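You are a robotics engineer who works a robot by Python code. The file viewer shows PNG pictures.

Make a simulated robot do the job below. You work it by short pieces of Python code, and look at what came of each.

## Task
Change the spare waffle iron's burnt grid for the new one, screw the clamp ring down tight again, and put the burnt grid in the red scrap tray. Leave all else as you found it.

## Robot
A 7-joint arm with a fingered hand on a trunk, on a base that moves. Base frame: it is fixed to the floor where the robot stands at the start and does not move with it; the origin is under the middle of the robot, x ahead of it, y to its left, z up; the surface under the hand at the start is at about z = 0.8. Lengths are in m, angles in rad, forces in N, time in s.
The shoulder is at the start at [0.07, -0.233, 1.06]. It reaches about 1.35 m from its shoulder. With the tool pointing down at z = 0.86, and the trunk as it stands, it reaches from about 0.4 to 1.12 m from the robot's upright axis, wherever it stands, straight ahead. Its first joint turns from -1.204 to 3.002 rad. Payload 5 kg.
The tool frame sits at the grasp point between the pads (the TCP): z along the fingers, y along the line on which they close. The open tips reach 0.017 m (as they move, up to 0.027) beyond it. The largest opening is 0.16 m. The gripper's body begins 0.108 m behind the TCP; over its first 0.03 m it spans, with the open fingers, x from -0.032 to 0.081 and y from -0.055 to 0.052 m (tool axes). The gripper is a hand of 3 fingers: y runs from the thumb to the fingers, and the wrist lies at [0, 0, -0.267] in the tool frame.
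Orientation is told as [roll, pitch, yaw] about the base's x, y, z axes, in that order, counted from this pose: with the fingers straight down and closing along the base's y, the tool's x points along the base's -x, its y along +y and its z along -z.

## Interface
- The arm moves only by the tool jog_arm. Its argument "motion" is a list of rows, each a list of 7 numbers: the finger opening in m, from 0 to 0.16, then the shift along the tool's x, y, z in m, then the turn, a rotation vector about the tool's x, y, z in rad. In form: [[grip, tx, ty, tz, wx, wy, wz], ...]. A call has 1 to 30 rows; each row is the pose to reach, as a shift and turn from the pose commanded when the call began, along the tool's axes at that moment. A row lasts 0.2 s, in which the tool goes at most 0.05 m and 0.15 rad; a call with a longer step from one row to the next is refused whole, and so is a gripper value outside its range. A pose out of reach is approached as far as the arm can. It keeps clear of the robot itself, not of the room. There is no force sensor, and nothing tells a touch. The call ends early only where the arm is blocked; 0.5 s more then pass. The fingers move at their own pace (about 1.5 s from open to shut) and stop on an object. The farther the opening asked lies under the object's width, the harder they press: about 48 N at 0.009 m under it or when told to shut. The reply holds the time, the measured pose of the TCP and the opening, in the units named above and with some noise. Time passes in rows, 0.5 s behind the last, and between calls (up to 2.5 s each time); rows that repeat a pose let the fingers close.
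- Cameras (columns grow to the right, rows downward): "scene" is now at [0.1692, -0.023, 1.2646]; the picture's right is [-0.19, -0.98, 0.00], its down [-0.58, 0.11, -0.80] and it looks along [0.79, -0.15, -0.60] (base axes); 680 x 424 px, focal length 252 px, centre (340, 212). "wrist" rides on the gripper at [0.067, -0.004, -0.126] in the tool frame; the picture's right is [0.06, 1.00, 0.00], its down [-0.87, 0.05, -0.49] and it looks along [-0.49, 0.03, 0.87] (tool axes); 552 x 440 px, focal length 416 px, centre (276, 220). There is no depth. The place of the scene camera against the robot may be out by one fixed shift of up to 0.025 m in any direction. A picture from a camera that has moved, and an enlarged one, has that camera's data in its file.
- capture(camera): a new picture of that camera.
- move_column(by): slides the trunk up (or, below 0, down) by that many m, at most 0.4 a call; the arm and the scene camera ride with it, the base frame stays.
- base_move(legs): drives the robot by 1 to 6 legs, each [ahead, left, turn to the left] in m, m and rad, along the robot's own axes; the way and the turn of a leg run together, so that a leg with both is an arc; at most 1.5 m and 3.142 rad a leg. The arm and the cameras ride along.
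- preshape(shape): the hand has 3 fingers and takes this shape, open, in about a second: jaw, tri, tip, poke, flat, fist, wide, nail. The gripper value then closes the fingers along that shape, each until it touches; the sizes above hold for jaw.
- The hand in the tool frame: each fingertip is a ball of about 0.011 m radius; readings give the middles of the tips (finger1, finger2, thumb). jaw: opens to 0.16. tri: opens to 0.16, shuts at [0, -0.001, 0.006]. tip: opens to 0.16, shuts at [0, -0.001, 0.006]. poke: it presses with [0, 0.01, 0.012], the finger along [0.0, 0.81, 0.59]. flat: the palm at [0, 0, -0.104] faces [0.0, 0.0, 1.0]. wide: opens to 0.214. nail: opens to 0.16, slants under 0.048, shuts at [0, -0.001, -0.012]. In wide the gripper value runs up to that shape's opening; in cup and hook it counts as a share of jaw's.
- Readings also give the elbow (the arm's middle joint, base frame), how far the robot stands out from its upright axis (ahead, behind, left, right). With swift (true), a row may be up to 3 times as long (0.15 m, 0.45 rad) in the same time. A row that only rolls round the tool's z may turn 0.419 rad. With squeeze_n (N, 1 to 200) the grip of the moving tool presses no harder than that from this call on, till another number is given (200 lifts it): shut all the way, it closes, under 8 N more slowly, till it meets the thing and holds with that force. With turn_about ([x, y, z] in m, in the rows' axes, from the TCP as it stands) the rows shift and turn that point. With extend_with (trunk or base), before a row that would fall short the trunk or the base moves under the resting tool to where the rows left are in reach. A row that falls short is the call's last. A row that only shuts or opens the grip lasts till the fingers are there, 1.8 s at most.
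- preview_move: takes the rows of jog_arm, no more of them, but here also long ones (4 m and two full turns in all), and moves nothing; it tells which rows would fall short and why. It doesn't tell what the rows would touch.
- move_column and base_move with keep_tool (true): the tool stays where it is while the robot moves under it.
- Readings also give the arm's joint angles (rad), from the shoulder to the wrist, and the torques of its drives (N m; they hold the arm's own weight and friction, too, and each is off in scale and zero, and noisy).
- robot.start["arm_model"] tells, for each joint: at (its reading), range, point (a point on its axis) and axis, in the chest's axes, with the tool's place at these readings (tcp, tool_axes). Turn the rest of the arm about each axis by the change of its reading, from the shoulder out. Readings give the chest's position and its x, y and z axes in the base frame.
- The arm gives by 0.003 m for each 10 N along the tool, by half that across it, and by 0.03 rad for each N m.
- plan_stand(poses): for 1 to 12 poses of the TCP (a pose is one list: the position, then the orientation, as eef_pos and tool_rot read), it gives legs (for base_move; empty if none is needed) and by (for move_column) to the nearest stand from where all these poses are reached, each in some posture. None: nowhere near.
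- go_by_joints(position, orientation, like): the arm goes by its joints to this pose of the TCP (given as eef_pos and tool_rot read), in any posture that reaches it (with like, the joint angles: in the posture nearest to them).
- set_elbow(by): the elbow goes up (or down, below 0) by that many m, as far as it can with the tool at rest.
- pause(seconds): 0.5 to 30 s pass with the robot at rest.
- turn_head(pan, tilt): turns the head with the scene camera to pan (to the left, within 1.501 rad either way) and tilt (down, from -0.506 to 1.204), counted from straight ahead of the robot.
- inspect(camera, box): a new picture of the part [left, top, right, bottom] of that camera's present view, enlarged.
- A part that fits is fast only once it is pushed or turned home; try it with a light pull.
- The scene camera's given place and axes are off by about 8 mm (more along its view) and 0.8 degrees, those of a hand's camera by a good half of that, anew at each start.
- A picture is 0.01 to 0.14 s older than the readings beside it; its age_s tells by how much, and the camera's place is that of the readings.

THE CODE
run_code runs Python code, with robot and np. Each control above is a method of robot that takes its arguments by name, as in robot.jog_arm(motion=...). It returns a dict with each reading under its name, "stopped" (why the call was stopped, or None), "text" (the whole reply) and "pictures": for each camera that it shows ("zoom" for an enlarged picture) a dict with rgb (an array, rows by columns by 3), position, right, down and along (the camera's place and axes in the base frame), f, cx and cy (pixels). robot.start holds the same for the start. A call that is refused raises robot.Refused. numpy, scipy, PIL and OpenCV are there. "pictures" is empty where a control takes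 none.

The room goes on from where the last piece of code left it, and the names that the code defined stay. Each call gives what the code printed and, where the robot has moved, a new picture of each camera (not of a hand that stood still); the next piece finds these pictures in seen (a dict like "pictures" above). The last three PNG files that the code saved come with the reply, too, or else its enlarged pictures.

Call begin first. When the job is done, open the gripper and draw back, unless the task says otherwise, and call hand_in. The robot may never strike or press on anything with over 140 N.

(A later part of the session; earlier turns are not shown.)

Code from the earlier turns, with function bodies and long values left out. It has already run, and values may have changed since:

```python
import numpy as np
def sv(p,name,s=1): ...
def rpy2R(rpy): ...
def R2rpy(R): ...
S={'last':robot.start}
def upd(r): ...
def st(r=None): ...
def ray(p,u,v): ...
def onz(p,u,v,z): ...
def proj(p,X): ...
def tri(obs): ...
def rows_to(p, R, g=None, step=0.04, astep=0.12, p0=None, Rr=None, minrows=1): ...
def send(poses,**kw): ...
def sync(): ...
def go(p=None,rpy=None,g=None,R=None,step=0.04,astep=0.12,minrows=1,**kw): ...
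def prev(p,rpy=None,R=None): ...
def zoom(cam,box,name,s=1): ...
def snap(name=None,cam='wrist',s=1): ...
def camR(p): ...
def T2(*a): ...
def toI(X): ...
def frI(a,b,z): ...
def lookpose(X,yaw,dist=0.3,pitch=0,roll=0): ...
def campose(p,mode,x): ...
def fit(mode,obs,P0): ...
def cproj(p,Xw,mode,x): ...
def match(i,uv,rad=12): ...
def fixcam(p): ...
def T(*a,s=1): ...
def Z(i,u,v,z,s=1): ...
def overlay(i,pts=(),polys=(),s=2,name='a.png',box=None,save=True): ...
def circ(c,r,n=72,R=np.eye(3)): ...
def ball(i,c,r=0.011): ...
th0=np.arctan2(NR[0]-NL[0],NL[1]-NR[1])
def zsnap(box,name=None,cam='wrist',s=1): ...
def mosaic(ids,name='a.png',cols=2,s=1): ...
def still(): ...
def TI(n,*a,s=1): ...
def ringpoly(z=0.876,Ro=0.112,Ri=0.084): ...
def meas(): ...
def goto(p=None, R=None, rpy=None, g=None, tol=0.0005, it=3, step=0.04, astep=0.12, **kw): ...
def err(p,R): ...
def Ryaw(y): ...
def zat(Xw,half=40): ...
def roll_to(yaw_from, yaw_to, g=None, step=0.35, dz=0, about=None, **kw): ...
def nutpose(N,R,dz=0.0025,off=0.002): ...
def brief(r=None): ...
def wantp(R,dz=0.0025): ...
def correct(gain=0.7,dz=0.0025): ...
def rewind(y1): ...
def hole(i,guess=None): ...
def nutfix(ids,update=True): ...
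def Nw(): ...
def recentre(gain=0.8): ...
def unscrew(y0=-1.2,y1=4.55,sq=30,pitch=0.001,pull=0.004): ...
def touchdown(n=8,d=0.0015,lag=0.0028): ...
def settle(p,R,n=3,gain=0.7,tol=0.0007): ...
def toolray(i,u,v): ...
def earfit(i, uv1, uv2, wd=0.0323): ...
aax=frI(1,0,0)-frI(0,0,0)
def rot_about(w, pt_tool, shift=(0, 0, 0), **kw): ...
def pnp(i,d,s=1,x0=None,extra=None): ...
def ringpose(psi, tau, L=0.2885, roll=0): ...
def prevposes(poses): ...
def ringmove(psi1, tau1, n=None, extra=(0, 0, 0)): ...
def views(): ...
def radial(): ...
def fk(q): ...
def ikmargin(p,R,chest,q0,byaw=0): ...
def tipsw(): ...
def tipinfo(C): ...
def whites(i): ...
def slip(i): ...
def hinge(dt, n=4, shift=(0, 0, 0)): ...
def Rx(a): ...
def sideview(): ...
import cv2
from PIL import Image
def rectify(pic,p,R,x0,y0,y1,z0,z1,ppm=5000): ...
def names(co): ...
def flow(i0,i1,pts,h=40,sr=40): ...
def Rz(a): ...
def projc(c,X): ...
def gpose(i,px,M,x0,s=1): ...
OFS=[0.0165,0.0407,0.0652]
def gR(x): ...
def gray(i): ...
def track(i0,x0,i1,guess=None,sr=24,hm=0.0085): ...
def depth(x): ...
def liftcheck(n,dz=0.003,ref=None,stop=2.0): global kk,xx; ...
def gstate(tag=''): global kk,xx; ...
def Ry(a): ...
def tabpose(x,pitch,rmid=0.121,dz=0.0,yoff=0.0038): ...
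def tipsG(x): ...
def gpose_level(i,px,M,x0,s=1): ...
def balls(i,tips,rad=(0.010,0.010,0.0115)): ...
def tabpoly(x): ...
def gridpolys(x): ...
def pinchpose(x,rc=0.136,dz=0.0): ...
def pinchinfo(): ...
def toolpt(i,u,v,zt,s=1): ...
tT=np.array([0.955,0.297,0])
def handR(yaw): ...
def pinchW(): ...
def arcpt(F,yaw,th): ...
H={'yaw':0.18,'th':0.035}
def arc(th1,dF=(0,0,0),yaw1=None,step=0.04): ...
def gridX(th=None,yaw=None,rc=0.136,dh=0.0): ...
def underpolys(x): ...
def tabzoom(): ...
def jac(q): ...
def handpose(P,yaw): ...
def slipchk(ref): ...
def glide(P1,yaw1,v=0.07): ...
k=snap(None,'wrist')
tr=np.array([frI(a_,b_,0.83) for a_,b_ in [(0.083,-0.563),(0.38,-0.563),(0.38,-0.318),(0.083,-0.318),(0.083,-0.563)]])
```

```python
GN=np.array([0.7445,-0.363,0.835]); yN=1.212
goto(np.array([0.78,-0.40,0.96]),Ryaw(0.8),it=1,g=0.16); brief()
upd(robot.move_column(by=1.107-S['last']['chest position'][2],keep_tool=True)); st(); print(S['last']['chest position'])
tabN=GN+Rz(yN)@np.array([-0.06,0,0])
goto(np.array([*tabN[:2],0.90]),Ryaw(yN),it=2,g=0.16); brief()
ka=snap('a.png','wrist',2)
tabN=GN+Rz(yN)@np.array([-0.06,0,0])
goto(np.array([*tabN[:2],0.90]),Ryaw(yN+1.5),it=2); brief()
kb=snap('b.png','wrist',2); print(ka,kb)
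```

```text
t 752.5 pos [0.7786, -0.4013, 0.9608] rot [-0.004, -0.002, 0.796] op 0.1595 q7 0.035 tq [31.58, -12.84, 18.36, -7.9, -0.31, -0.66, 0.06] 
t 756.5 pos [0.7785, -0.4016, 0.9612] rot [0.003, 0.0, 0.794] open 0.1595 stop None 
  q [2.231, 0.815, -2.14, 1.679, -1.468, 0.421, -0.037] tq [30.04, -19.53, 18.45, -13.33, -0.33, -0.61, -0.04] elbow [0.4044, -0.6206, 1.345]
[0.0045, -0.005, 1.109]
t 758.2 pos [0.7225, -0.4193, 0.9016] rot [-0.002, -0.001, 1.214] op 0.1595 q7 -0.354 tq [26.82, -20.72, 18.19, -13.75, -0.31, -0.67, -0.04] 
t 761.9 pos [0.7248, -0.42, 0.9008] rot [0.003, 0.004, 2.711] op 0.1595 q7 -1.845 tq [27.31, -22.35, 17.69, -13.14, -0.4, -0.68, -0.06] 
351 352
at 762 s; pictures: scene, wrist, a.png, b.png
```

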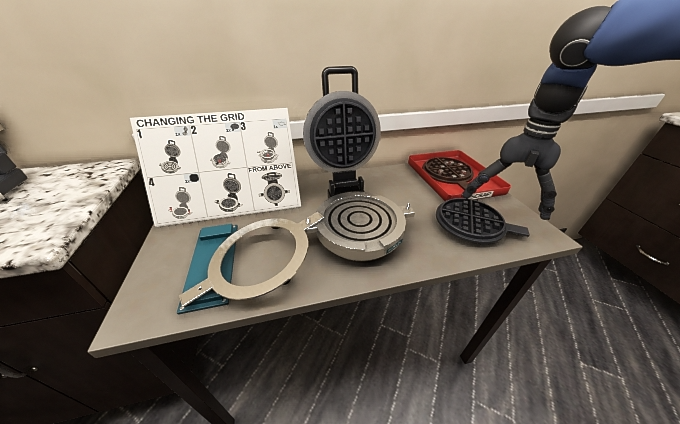

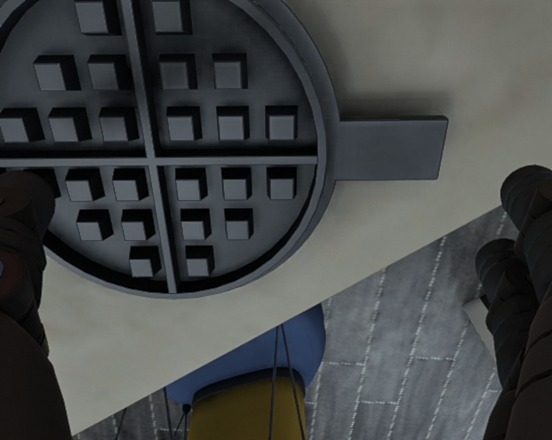

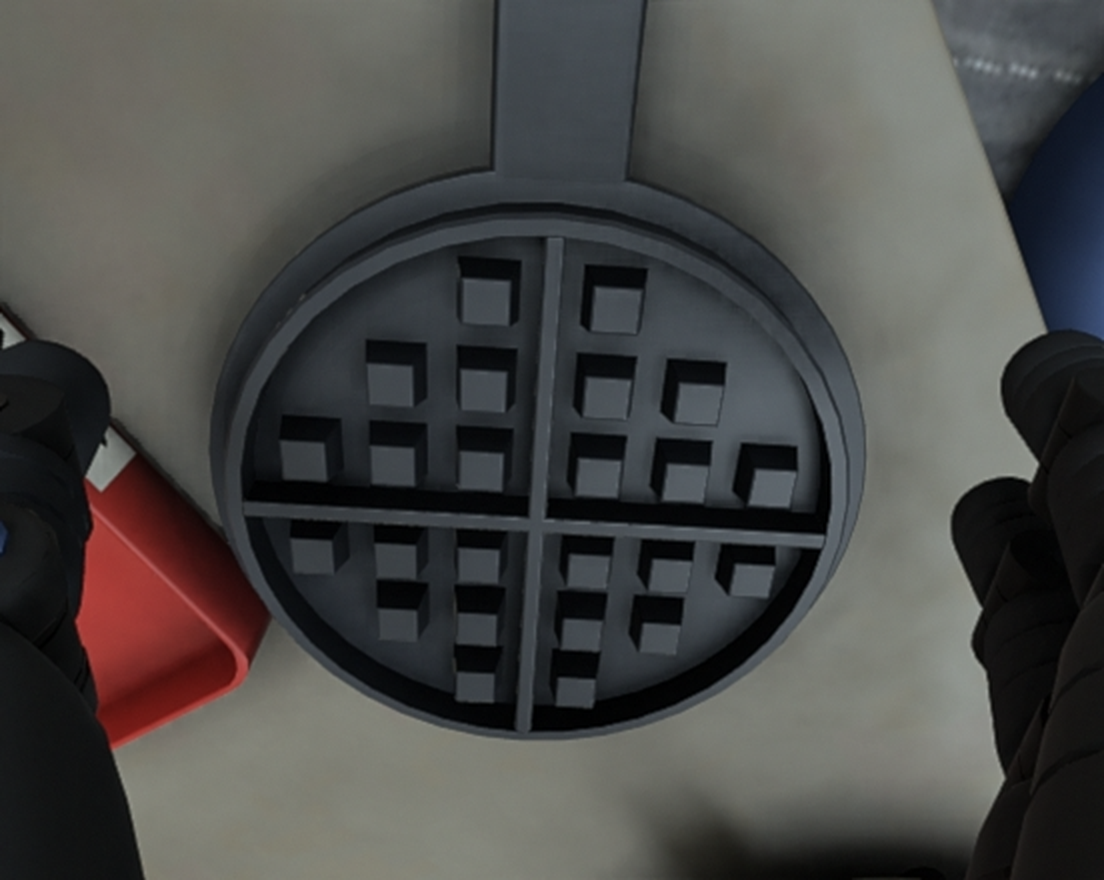

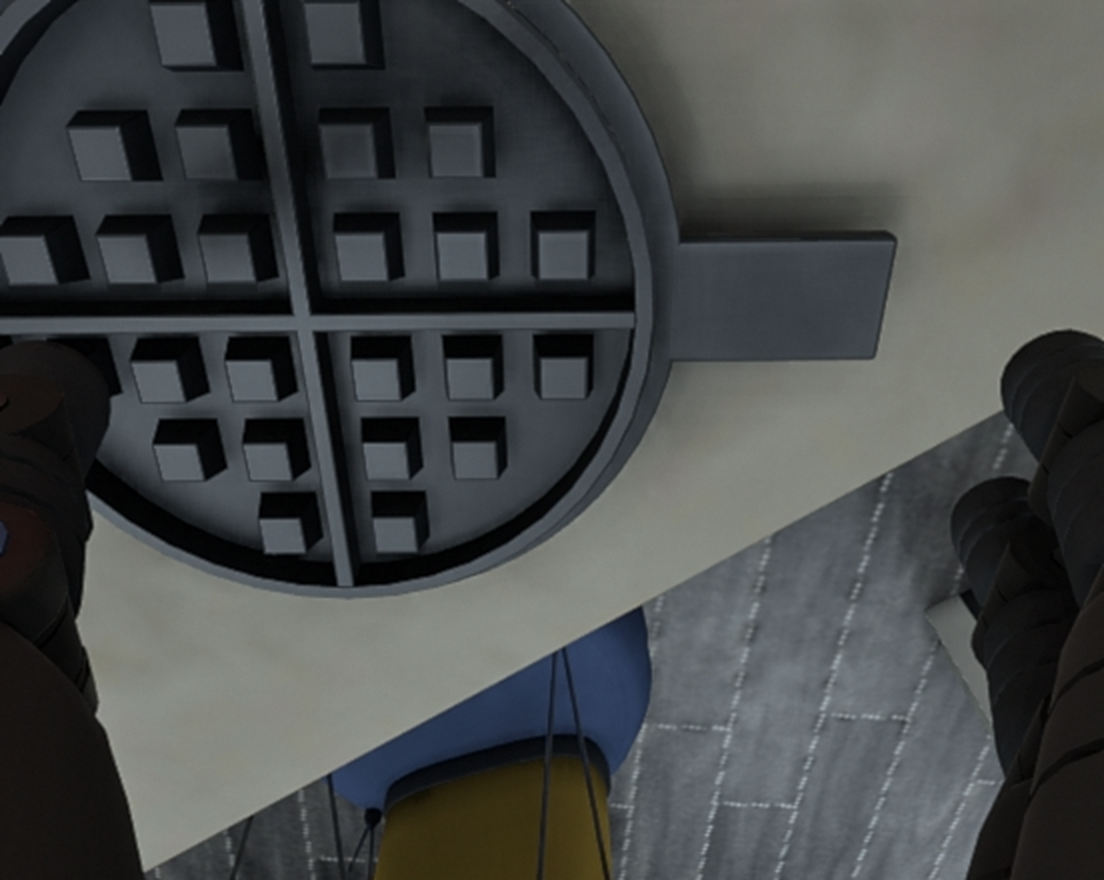

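```python
o1,o2,o3=OFS
A351=[((-o3,-o1),(485,300)),((-o3,o1),(615,309)),((-o2,-o2),(391,386)),((-o2,-o1),(483,392)),((-o2,o1),(604,400)),((-o2,o2),(697,407)),((-o1,-o3),(304,462)),((-o1,o3),(771,490)),((-o1,-o1),(481,473)),((-o1,o1),(595,480)),((o1,-o3),(313,559)),((o1,o3),(749,584)),((o2,-o2),(398,627)),((o2,o2),(655,641)),((o3,-o1),(475,690)),((o3,o1),(573,695))]
A352=[((-o3,-o1),(562,254)),((-o3,o1),(563,380)),((-o2,-o2),(453,149)),((-o2,o2),(476,461)),((-o1,-o3),(336,33)),((-o1,o3),(395,538)),((o1,-o3),(185,36)),((o1,o3),(284,539)),((o2,-o2),(99,153)),((o2,o2),(180,463)),((o3,-o1),(25,259))]
xN0=np.array([*GN,0,0,yN])
for i_,A_ in [(351,A351),(352,A352)]:
    M_=np.array([[*m,-0.0005] for m,_ in A_]); px=[p_ for _,p_ in A_]
    x_,e=gpose(i_,px,M_,xN0,s=2); xl,el=gpose_level(i_,px,M_,xN0,s=2); print(i_,np.round(x_,4),round(e,2),np.round(xl,4),round(el,2))
    if i_==351: x351=xl
    else: x352=xl
TI('ctr',(351,536,524),(352,305,323),s=2); TI('rootR',(351,494,171),(352,679,243),s=2); TI('rootL',(351,627,179),(352,670,361),s=2)
overlay(352,polys=gridpolys(x352),s=2,name='a.png'); overlay(351,polys=gridpolys(x351),s=2,name='b.png')
```

```text
351 [ 0.7458 -0.3608  0.8333  0.0031 -0.0259  1.2065] 0.72 [ 0.7455 -0.3616  0.8346  0.      0.      1.206 ] 0.94
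352 [ 0.7473 -0.3619  0.8332  0.0199  0.0028  1.212 ] 0.7 [ 0.7472 -0.3621  0.8336  0.      0.      1.2088] 0.86
ctr [ 0.7462 -0.3605  0.8312] I: [-0.0245 -0.3264  0.8312] 1.0
rootR [ 0.7272 -0.4558  0.8176] I: [-0.0662 -0.4142  0.8176] 0.9
rootL [ 0.6959 -0.4439  0.8164] I: [-0.0936 -0.395   0.8164] 0.6
at 762 s; pictures: a.png, b.png
```

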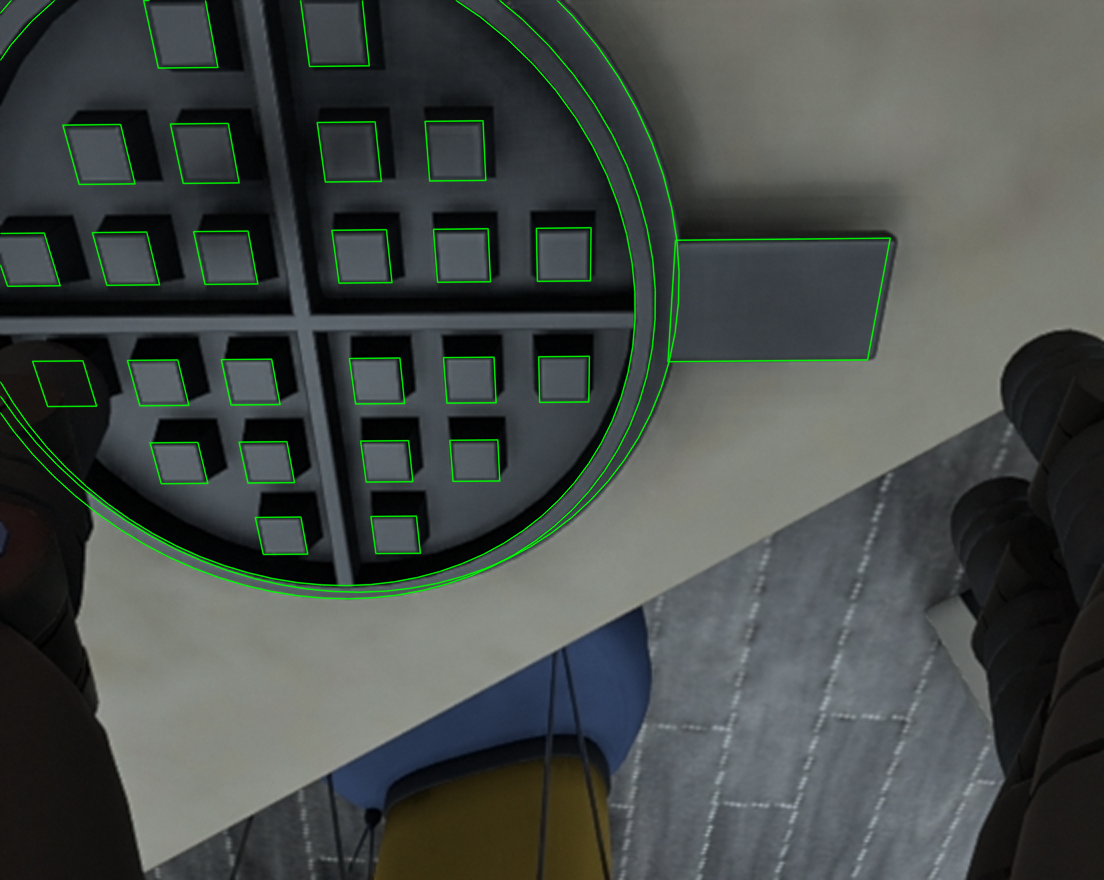

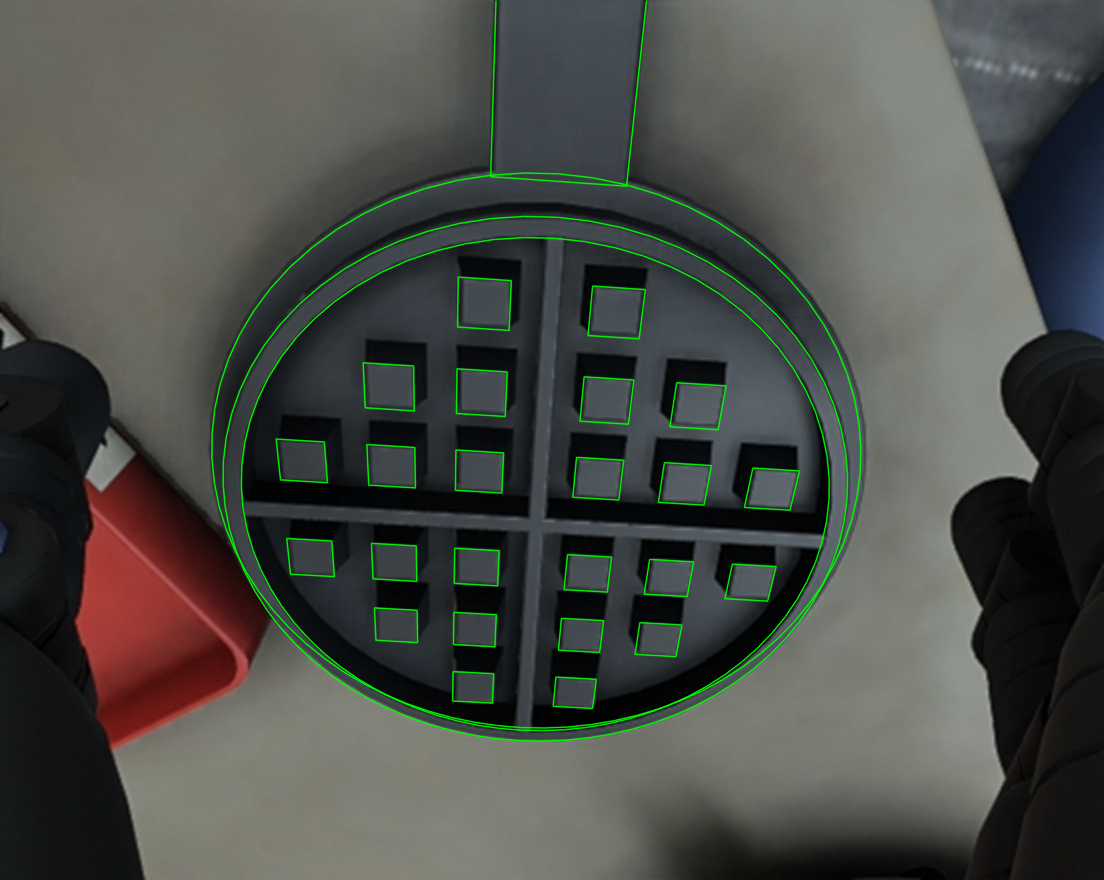

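```python
xx=np.array([0.7463,-0.3618,0.834,0,0,1.207])
mid=np.array([-0.0073,0.0045,0.0048])
def pinchpose(x,rc=0.136,dz=0.0):
    R_=Ryaw(x[5]+0.30)@Rx(-0.035)
    return x[:3]+gR(x)@np.array([-rc,0.0,-0.0166+dz])-R_@np.array([-0.0073,0.0035,0.0052]),R_
pT,RT=pinchpose(xx); print(pT)
goto(pT+np.array([0,0,0.07]),RT,it=1,g=0.054); brief()
goto(pT+np.array([0,0,0.02]),RT,it=2,g=0.054); brief()
goto(pT,RT,it=3,step=0.01); settle(pT,RT,n=2); brief(); print(tipsG(xx))
k=snap(None,'wrist'); print(k)
overlay(k,polys=balls(k,tipsw())+gridpolys(xx),s=3,name='a.png',box=[60,120,500,440])
zsnap([490,195,570,255],'b.png','scene',1)
```

```text
[ 0.70111478 -0.49641892  0.82247434]
t 764.5 pos [0.7005, -0.4947, 0.8907] rot [0.031, -0.004, 1.51] op 0.0516 q7 -0.805 tq [25.08, -23.86, 19.17, -11.64, -0.48, -0.7, -0.01] 
t 766.0 pos [0.7015, -0.4968, 0.8419] rot [0.034, -0.005, 1.505] op 0.0529 q7 -0.787 tq [25.95, -23.52, 19.33, -10.7, -0.33, -0.66, 0.03] 
t 769.2 pos [0.7013, -0.4965, 0.8225] rot [0.029, -0.001, 1.506] op 0.0529 q7 -0.775 tq [25.58, -22.12, 19.62, -11.47, -0.5, -0.55, -0.01] 
[[-167.6, 25.3, 0.1], [-138.4, 34.8, -1.3], [-130.4, -42.5, -0.8]]
353
at 769 s; pictures: scene, wrist, a.png, b.png
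```

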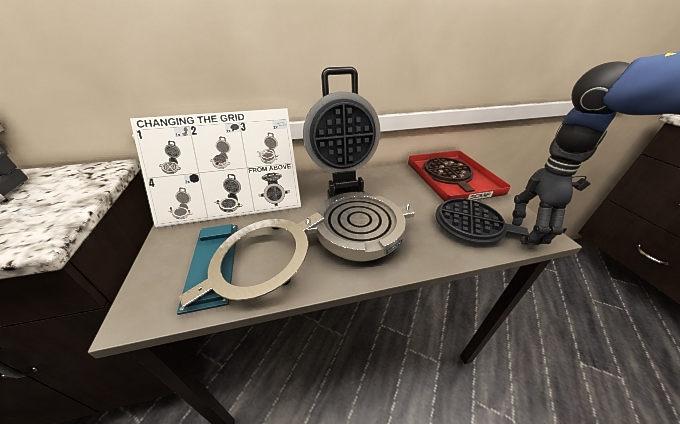

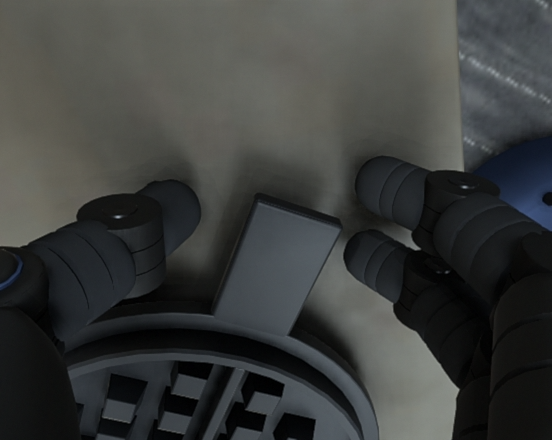

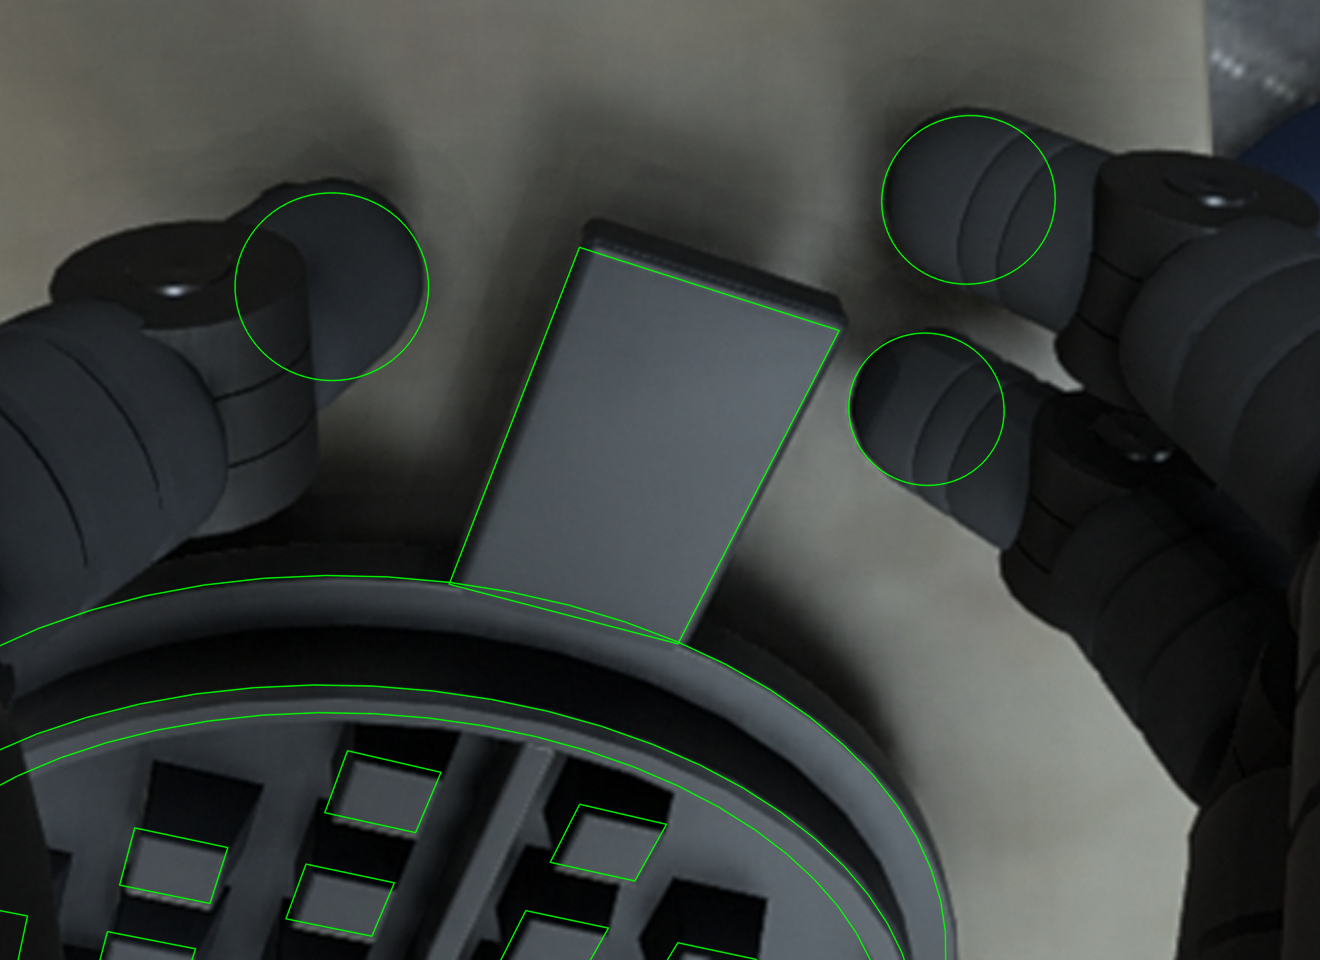

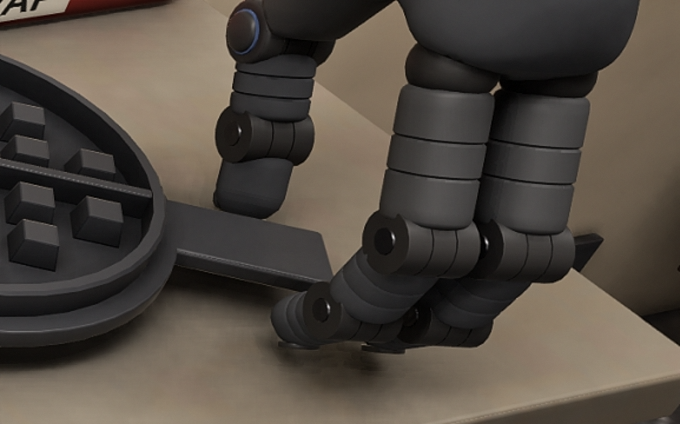

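```python
def sceneov(box,x,shift=(0,0),name='a.png',s=2,gam=0.6,pic=None,tips=None):
    pic=robot.inspect(camera='scene',box=box)['pictures']['zoom'] if pic is None else pic
    im=(255*(np.asarray(pic['rgb'])/255.)**gam).astype(np.uint8); im=cv2.resize(im,None,fx=s,fy=s,interpolation=cv2.INTER_CUBIC)
    c=dict(pic); c['position']=np.array(c['position'])+SOFF
    def dr(P,col): 
        uv=(projc(c,P)+np.array(shift))*s; cv2.polylines(im,[np.round(uv*8).astype(np.int32)],True,col,1,cv2.LINE_AA,3)
    for X,r_ in zip(tipsw() if tips is None else tips,(0.010,0.010,0.0115)):
        d=X-c['position']; d/=np.linalg.norm(d); e1=np.cross(d,[0,0,1.]); e1/=np.linalg.norm(e1); dr(circ(X,r_,R=np.array([e1,np.cross(d,e1),d]).T),(255,255,0))
    if x is not None:
        for P in underpolys(x)[:2]+gridpolys(x)[1:3]: dr(P,(0,255,0))
    Image.fromarray(im).save(name); return pic
SOFF=np.zeros(3)
picS=sceneov([500,205,556,250],xx)
```

```text
at 769 s; pictures: a.png
```

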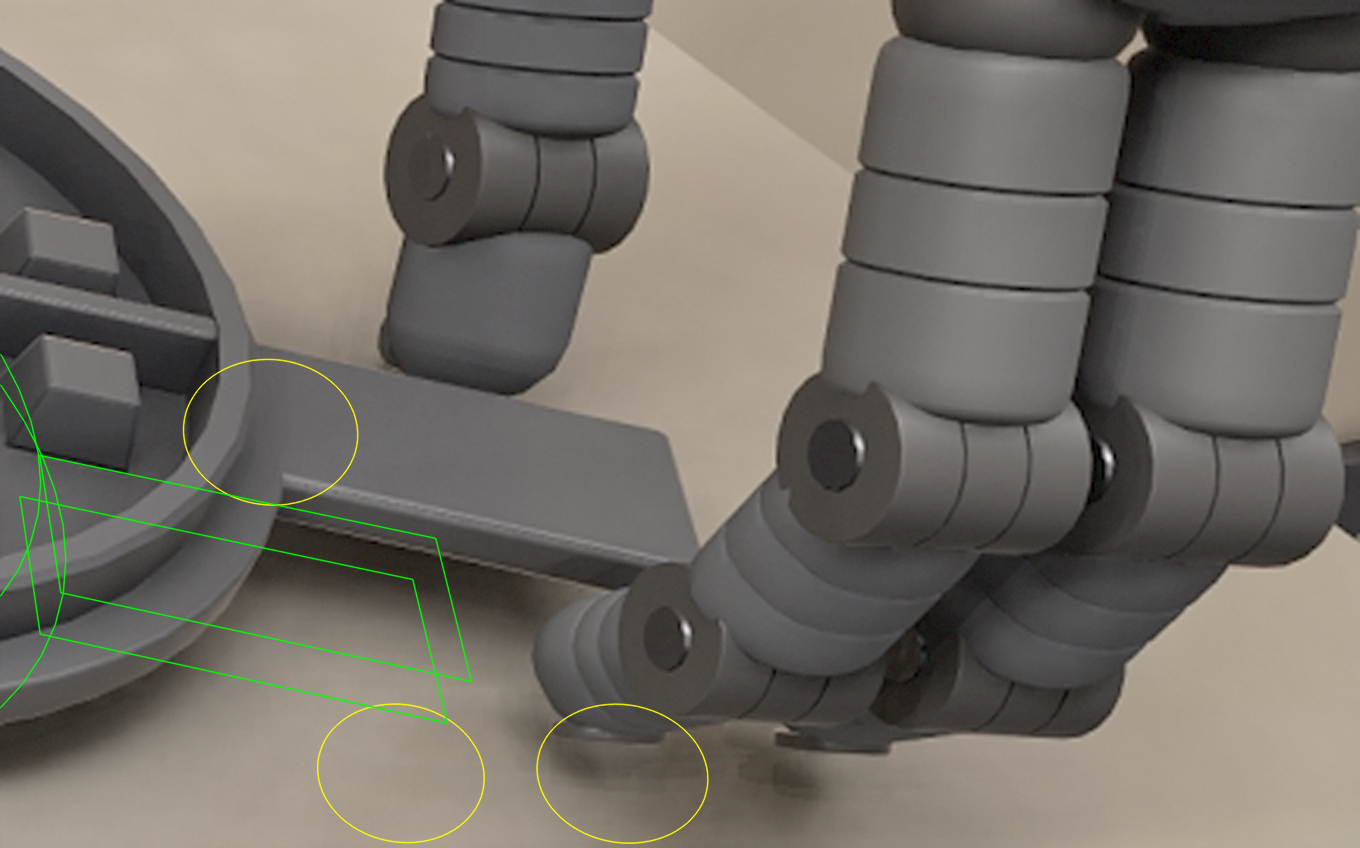

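```python
go(S['p']+np.array([0,0,0.0008]),g=0.038,minrows=2); brief(); print(tipsG(xx))
go(g=0.0,minrows=4,squeeze_n=40); brief(); print(tipsG(xx)); pinchinfo()
k=snap(None,'wrist'); print(k)
overlay(k,polys=balls(k,tipsw())+gridpolys(xx),s=3,name='a.png',box=[60,120,500,440])
sceneov([500,205,556,250],xx,shift=(111,-56),name='b.png');
```

```text
t 770.5 pos [0.7013, -0.4966, 0.8225] rot [0.029, -0.001, 1.506] op 0.0363 q7 -0.775 tq [26.73, -23.57, 18.81, -11.66, -0.3, -0.81, -0.04] 
[[-166.0, 18.6, -1.2], [-136.4, 26.2, -0.7], [-133.5, -34.7, -0.9]]
t 773.2 pos [0.7021, -0.4961, 0.8231] rot [0.034, -0.003, 1.508] op 0.0175 q7 -0.778 tq [26.77, -23.24, 19.86, -10.46, -0.7, -0.52, -0.22] 
[[-155.8, -11.2, 3.8], [-135.6, 26.0, 0.7], [-136.1, -21.9, 2.1]]
  gap 48.0 n [-0.306  0.95   0.062] mid [-7.6  6.4  4.5] f1 radial [18.8  6.2 -1.9] 19.9 op 0.0175
355
at 773 s; pictures: scene, wrist, a.png, b.png
```

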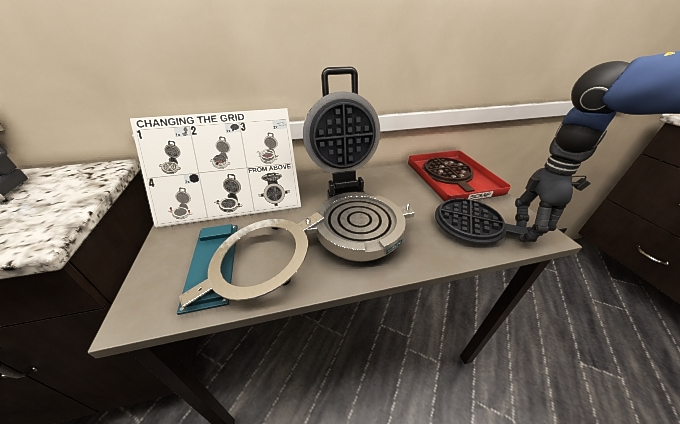

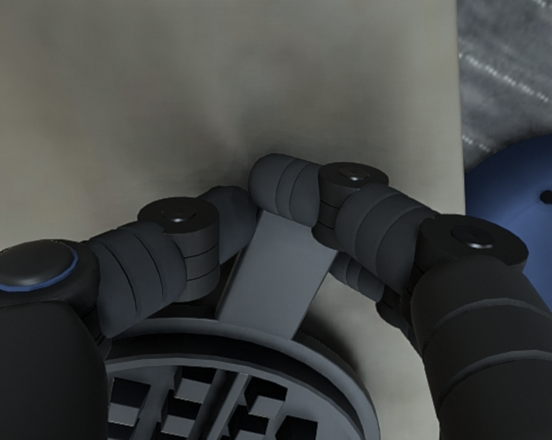

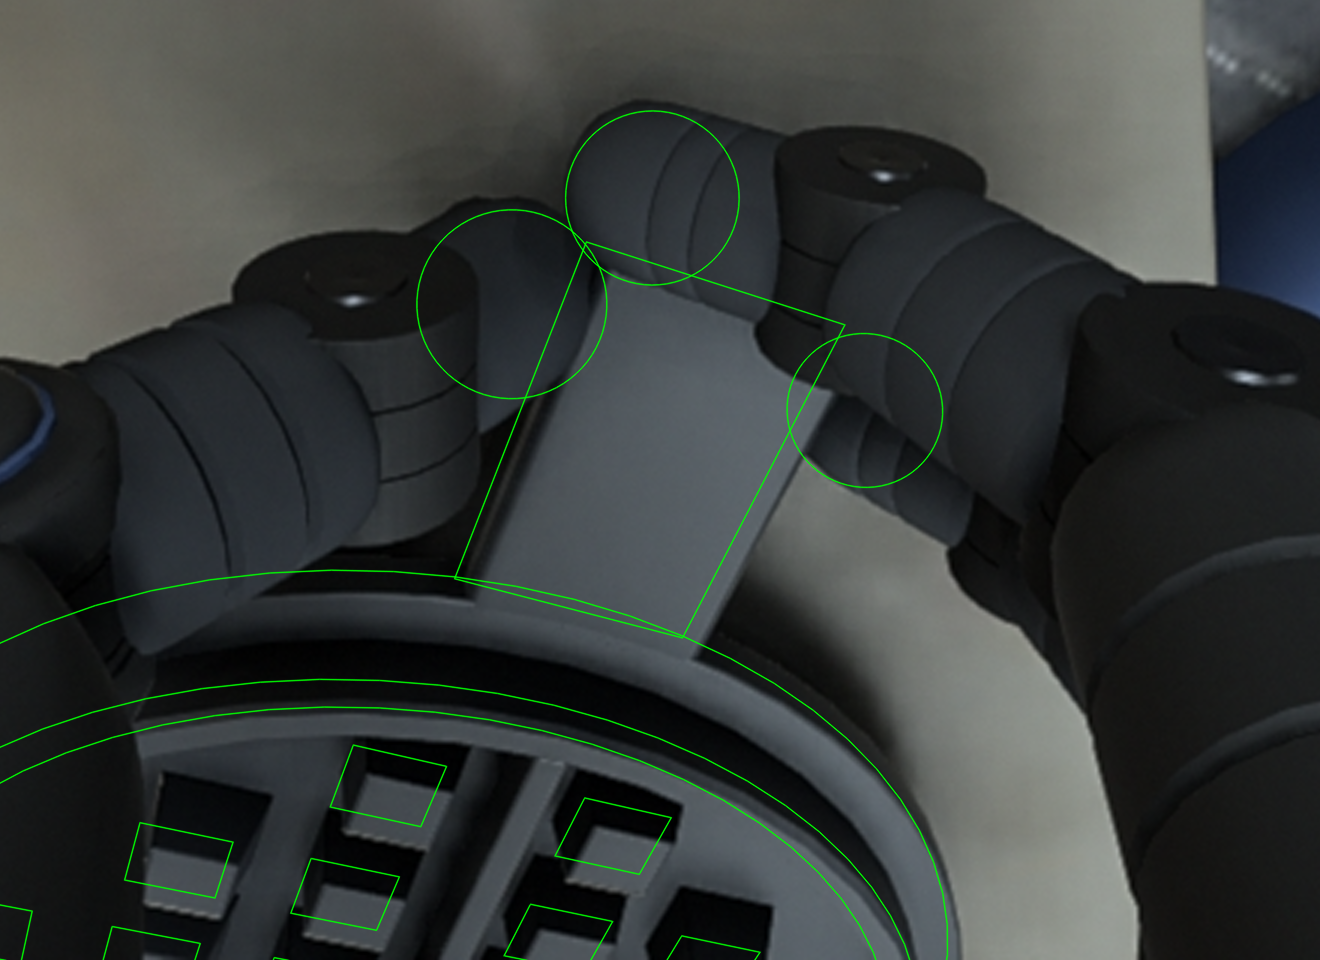

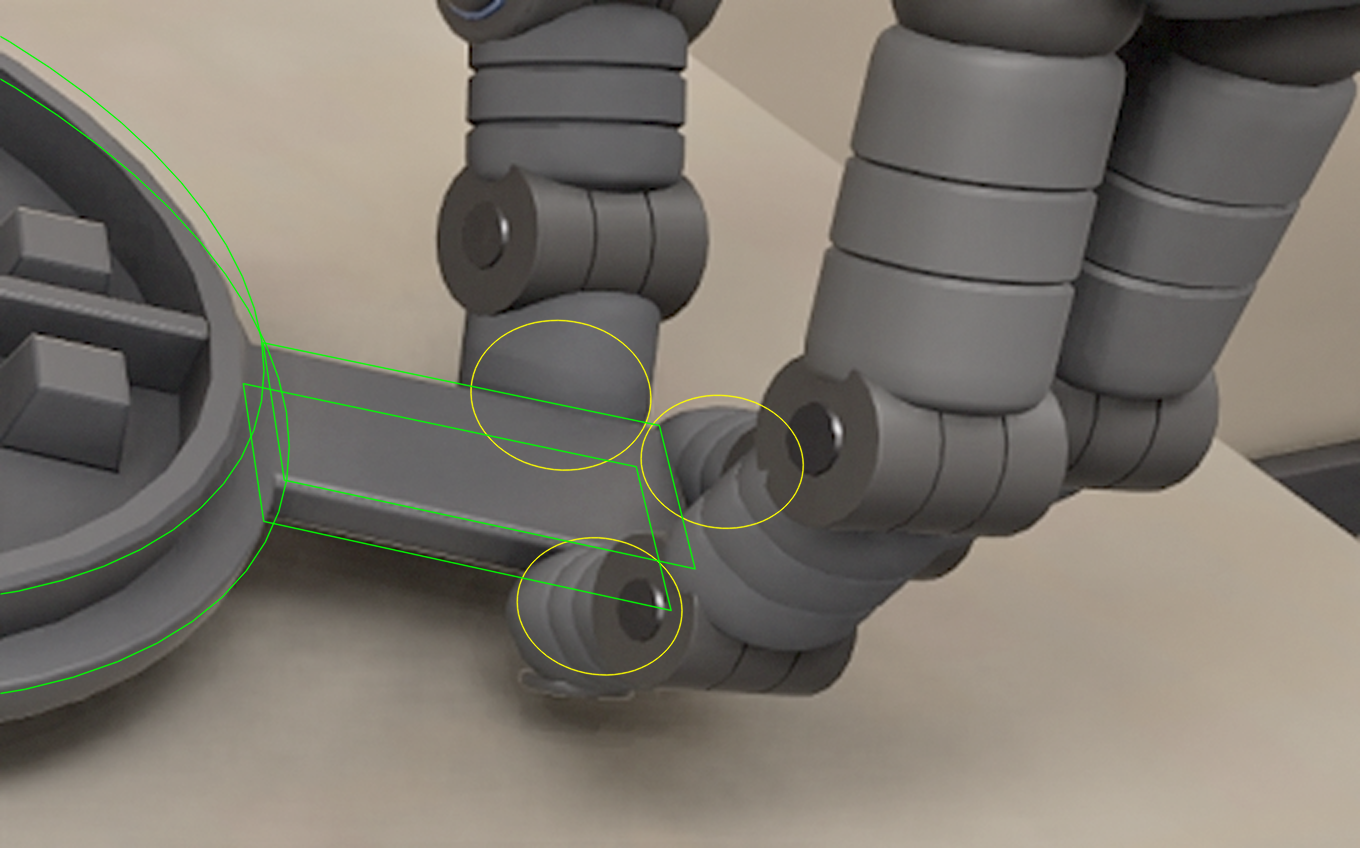

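```python
mid=np.array([-0.0075,0.0062,0.0047]); nT=np.array([-0.304,0.951,0.055]); nT/=np.linalg.norm(nT)
for px in [(219.3,320.7),(291.7,339.3),(261.5,213.5),(337,251.5)]:
    q_=toolpt(355,*px,0.0004,1)-mid; print(np.round([q_@tT,q_@nT],4))
LF=0.234
Pw=pinchW(); H={'yaw':1.215,'th':0.0}
H['F']=Pw-arcpt(np.zeros(3),1.215,0.0); print(H['F'],toI(H['F']))
H['off']=S['p']-np.array(S['last']['eef_pos']); print(H['off']); H['off'][2]=0
arc(0.12,step=0.02); sa=zsnap([420,170,560,260],None,'scene',1)
arc(0.30,dF=(0,0,-0.006),step=0.025); sb=zsnap([420,170,560,260],None,'scene',1)
k=snap(None,'wrist'); mosaic([sa,sb],'a.png')
```

```text
[-0.0448 -0.014 ]
[-0.0438  0.0176]
[ 0.0085 -0.015 ]
[0.0034 0.0167]
[ 0.77773869 -0.26885806  0.814386  ] [ 0.02845633 -0.24526373  0.814386  ]
[-0.00033452  0.00014459 -0.00035158]
t 775.3 pos [0.7034, -0.4944, 0.8494] rot [0.049, -0.02, 1.521] op 0.0161 q7 -0.81 tq [27.63, -25.02, 20.56, -11.66, -0.4, -0.48, -0.12] 
  gap 48.0 n [-0.306  0.95   0.062] mid [-7.6  6.4  4.5] f1 radial [17.8  5.8 -0.8] 18.7 op 0.0161
  pinch err mm [ 0.4 -0.4 -1.5]
t 777.2 pos [0.7066, -0.4848, 0.8873] rot [0.048, -0.021, 1.526] op 0.0159 q7 -0.819 tq [27.57, -23.01, 19.04, -13.57, -1.03, -0.58, -0.07] 
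  gap 48.3 n [-0.311  0.949  0.052] mid [-6.9  7.7  4.4] f1 radial [16.7  5.5 -0.8] 17.6 op 0.0159
  pinch err mm [0.2 0.3 1.5]
at 777 s; pictures: scene, wrist, a.png
```

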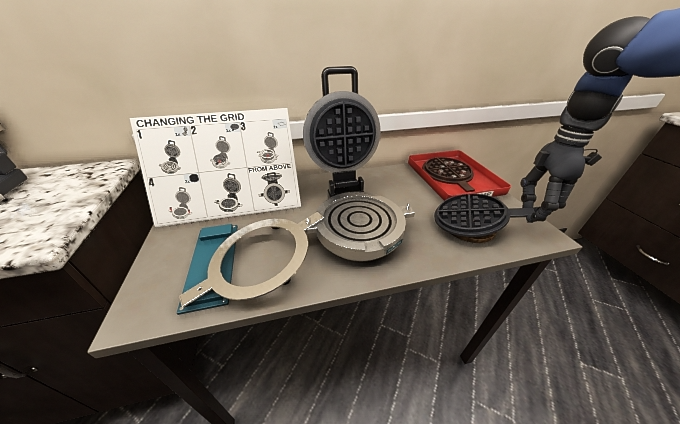

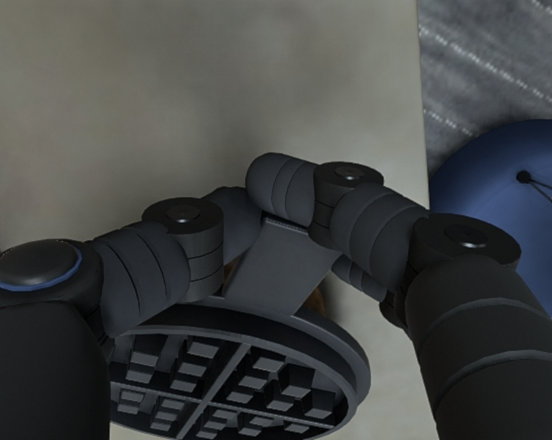

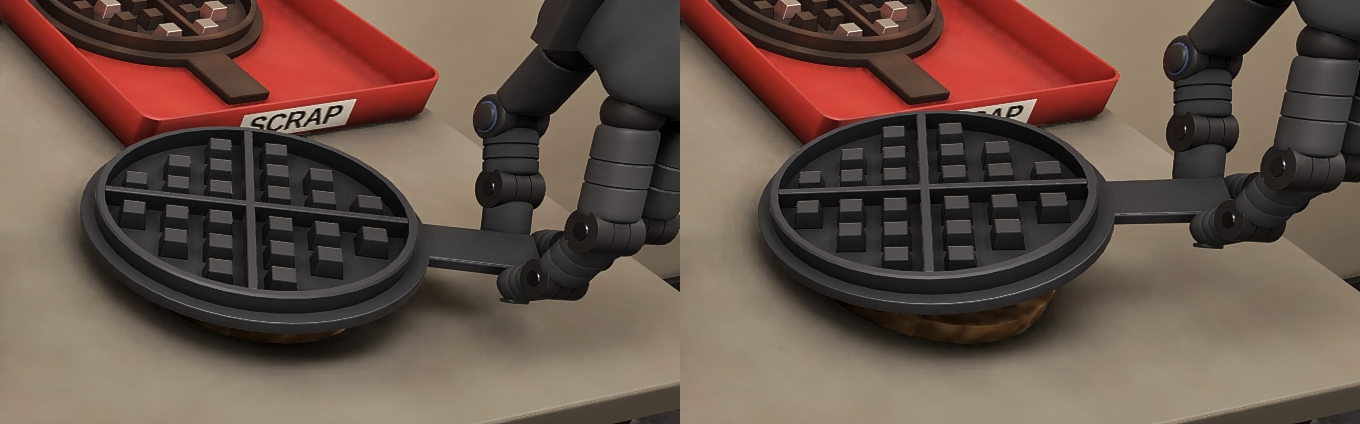

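```python
print(S['last']['fingertips'])
kz=zsnap([176,140,376,340],'a.png','wrist',2)
k=snap(None,'wrist')
x_=gridX(th=0.33,rc=0.139)
x_,n_,e=track(351,x351,k,guess=x_); print(np.round(x_,4),n_,e,tipsG(x_))
overlay(k,polys=balls(k,tipsw())+gridpolys(x_),s=3,name='b.png',box=[60,120,500,440])
sceneov([500,185,556,230],x_,shift=(111,-56),name='c.png');
```

```text
[[0.0144, -0.001, 0.0028], [-0.0144, 0.0306, 0.0056], [0.0006, -0.0152, 0.0031]]
[ 0.7482 -0.3348  0.8467 -0.0221  0.2746  1.1908] 9 0.36 [[-171.8, -22.3, 6.6], [-155.5, 17.0, 11.4], [-154.6, -31.2, 10.6]]
at 777 s; pictures: a.png, b.png, c.png
```

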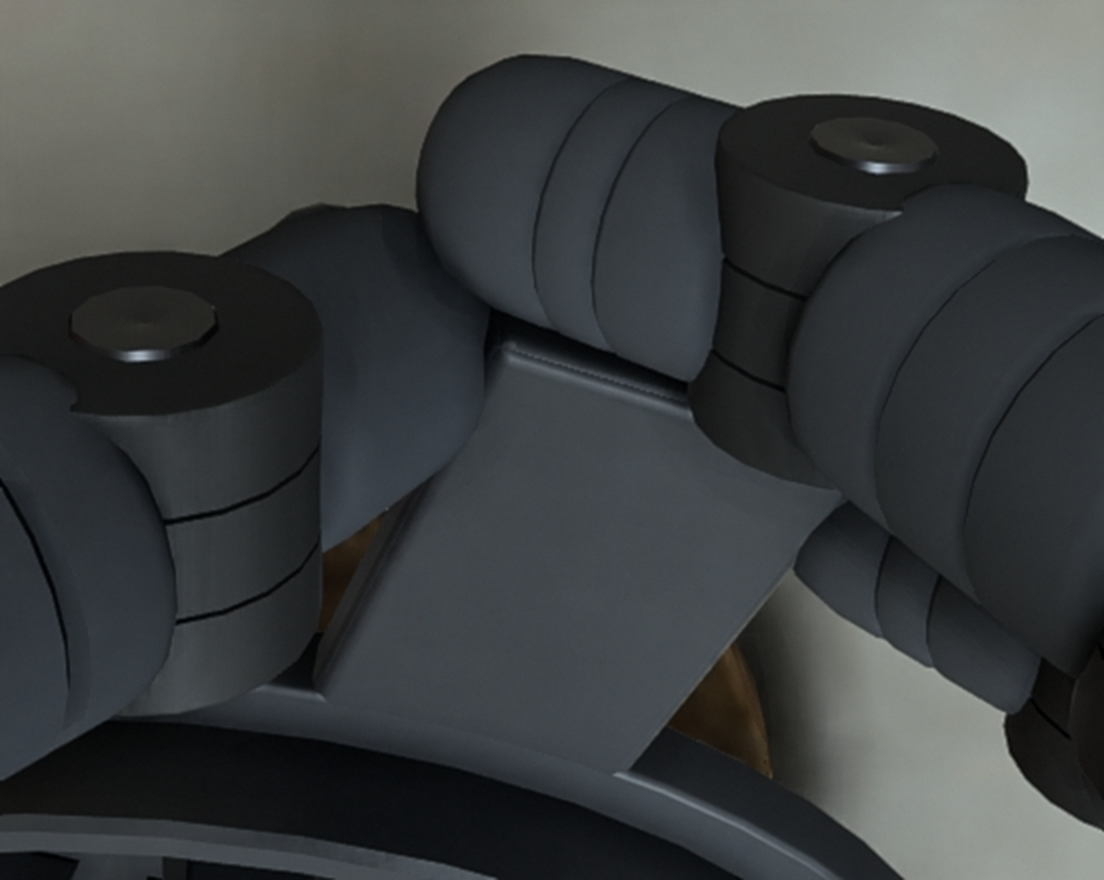

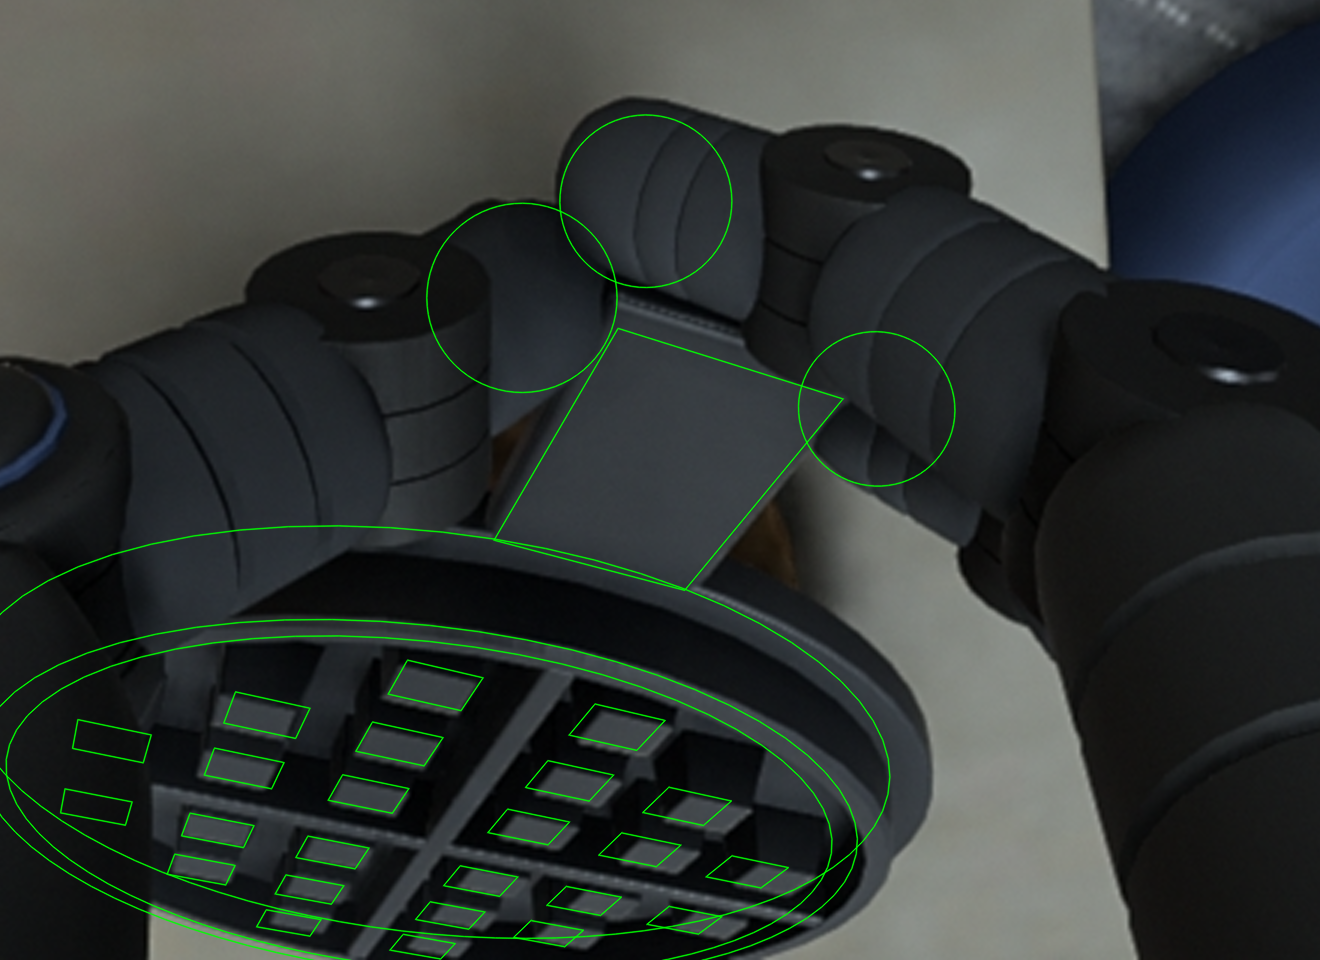

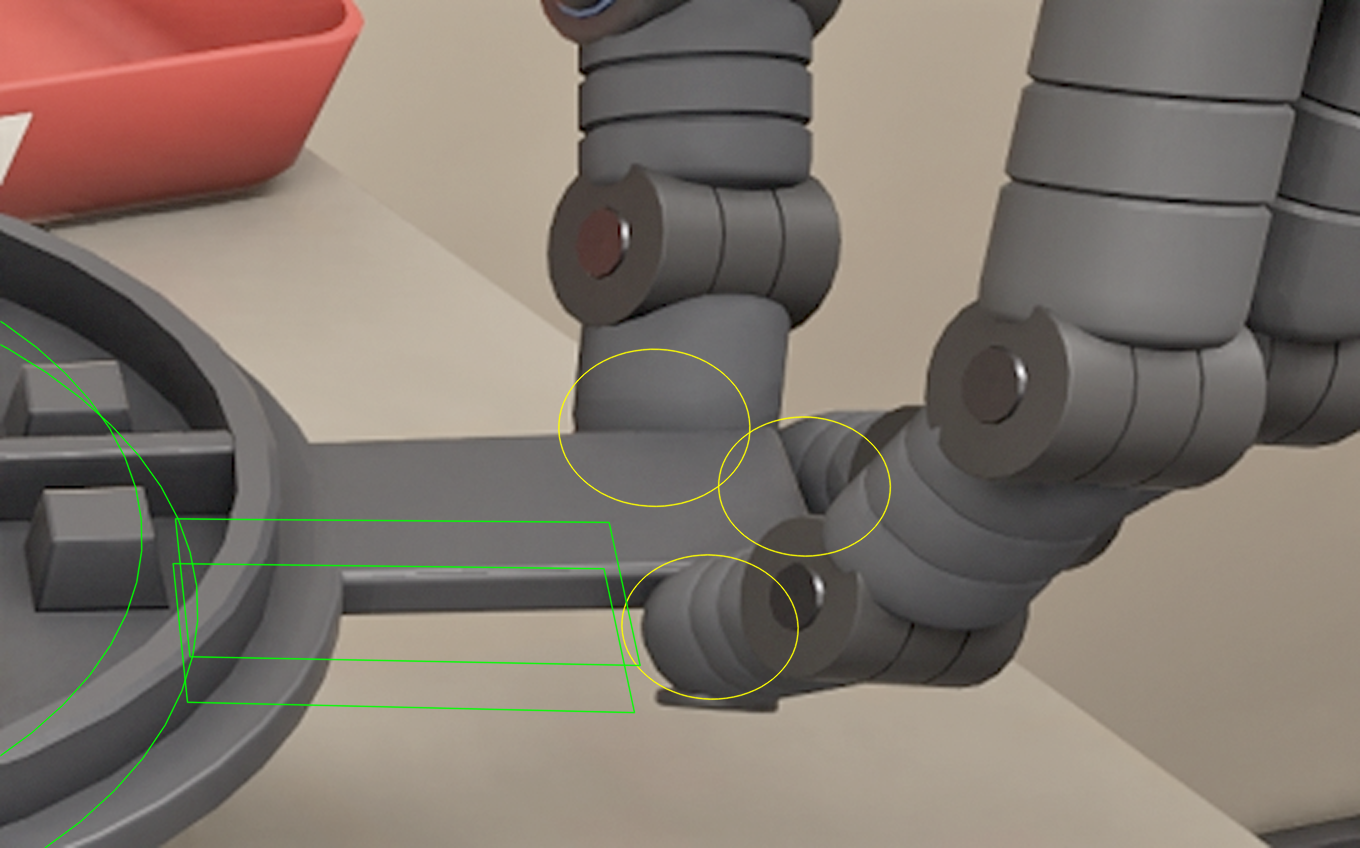

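```python
def scenepx(X):
    pic=robot.capture(camera='scene')['pictures']['scene']; return projc(pic,X)[0]
def pinchzoom(w=66,du=9,dv=-3):
    u,v=scenepx(pinchW())+np.array([du,dv]); return zsnap([int(u-w/2),int(v-w*0.3),int(u+w/2),int(v+w*0.33)],None,'scene',1)
aN=np.array([np.cos(1.215),np.sin(1.215),0])
arc(0.60,dF=-0.004*aN+np.array([0,0,-0.009]),step=0.025); sa=pinchzoom()
arc(0.95,step=0.03); sb=pinchzoom(); mosaic([sa,sb],'a.png')
zsnap([420,120,570,260],'b.png','scene',1)
```

```text
t 780.1 pos [0.7148, -0.4593, 0.9407] rot [0.048, -0.022, 1.527] op 0.0163 q7 -0.803 tq [28.58, -22.27, 18.7, -13.99, -1.01, -0.65, -0.06] 
  gap 49.2 n [-0.323  0.944  0.067] mid [-7.6  8.6  4.8] f1 radial [16.1  5.8 -4. ] 17.6 op 0.0163
  pinch err mm [-1.2 -0.   1.4]
t 782.9 pos [0.7364, -0.4034, 0.9977] rot [0.053, -0.02, 1.528] op 0.0163 q7 -0.752 tq [29.25, -21.49, 18.18, -16.39, -0.27, -0.64, 0.03] 
  gap 49.2 n [-0.323  0.944  0.067] mid [-7.6  8.6  4.8] f1 radial [16.   5.7 -3.4] 17.4 op 0.0163
  pinch err mm [0.2 1.4 1.3]
at 783 s; pictures: scene, wrist, a.png, b.png
```

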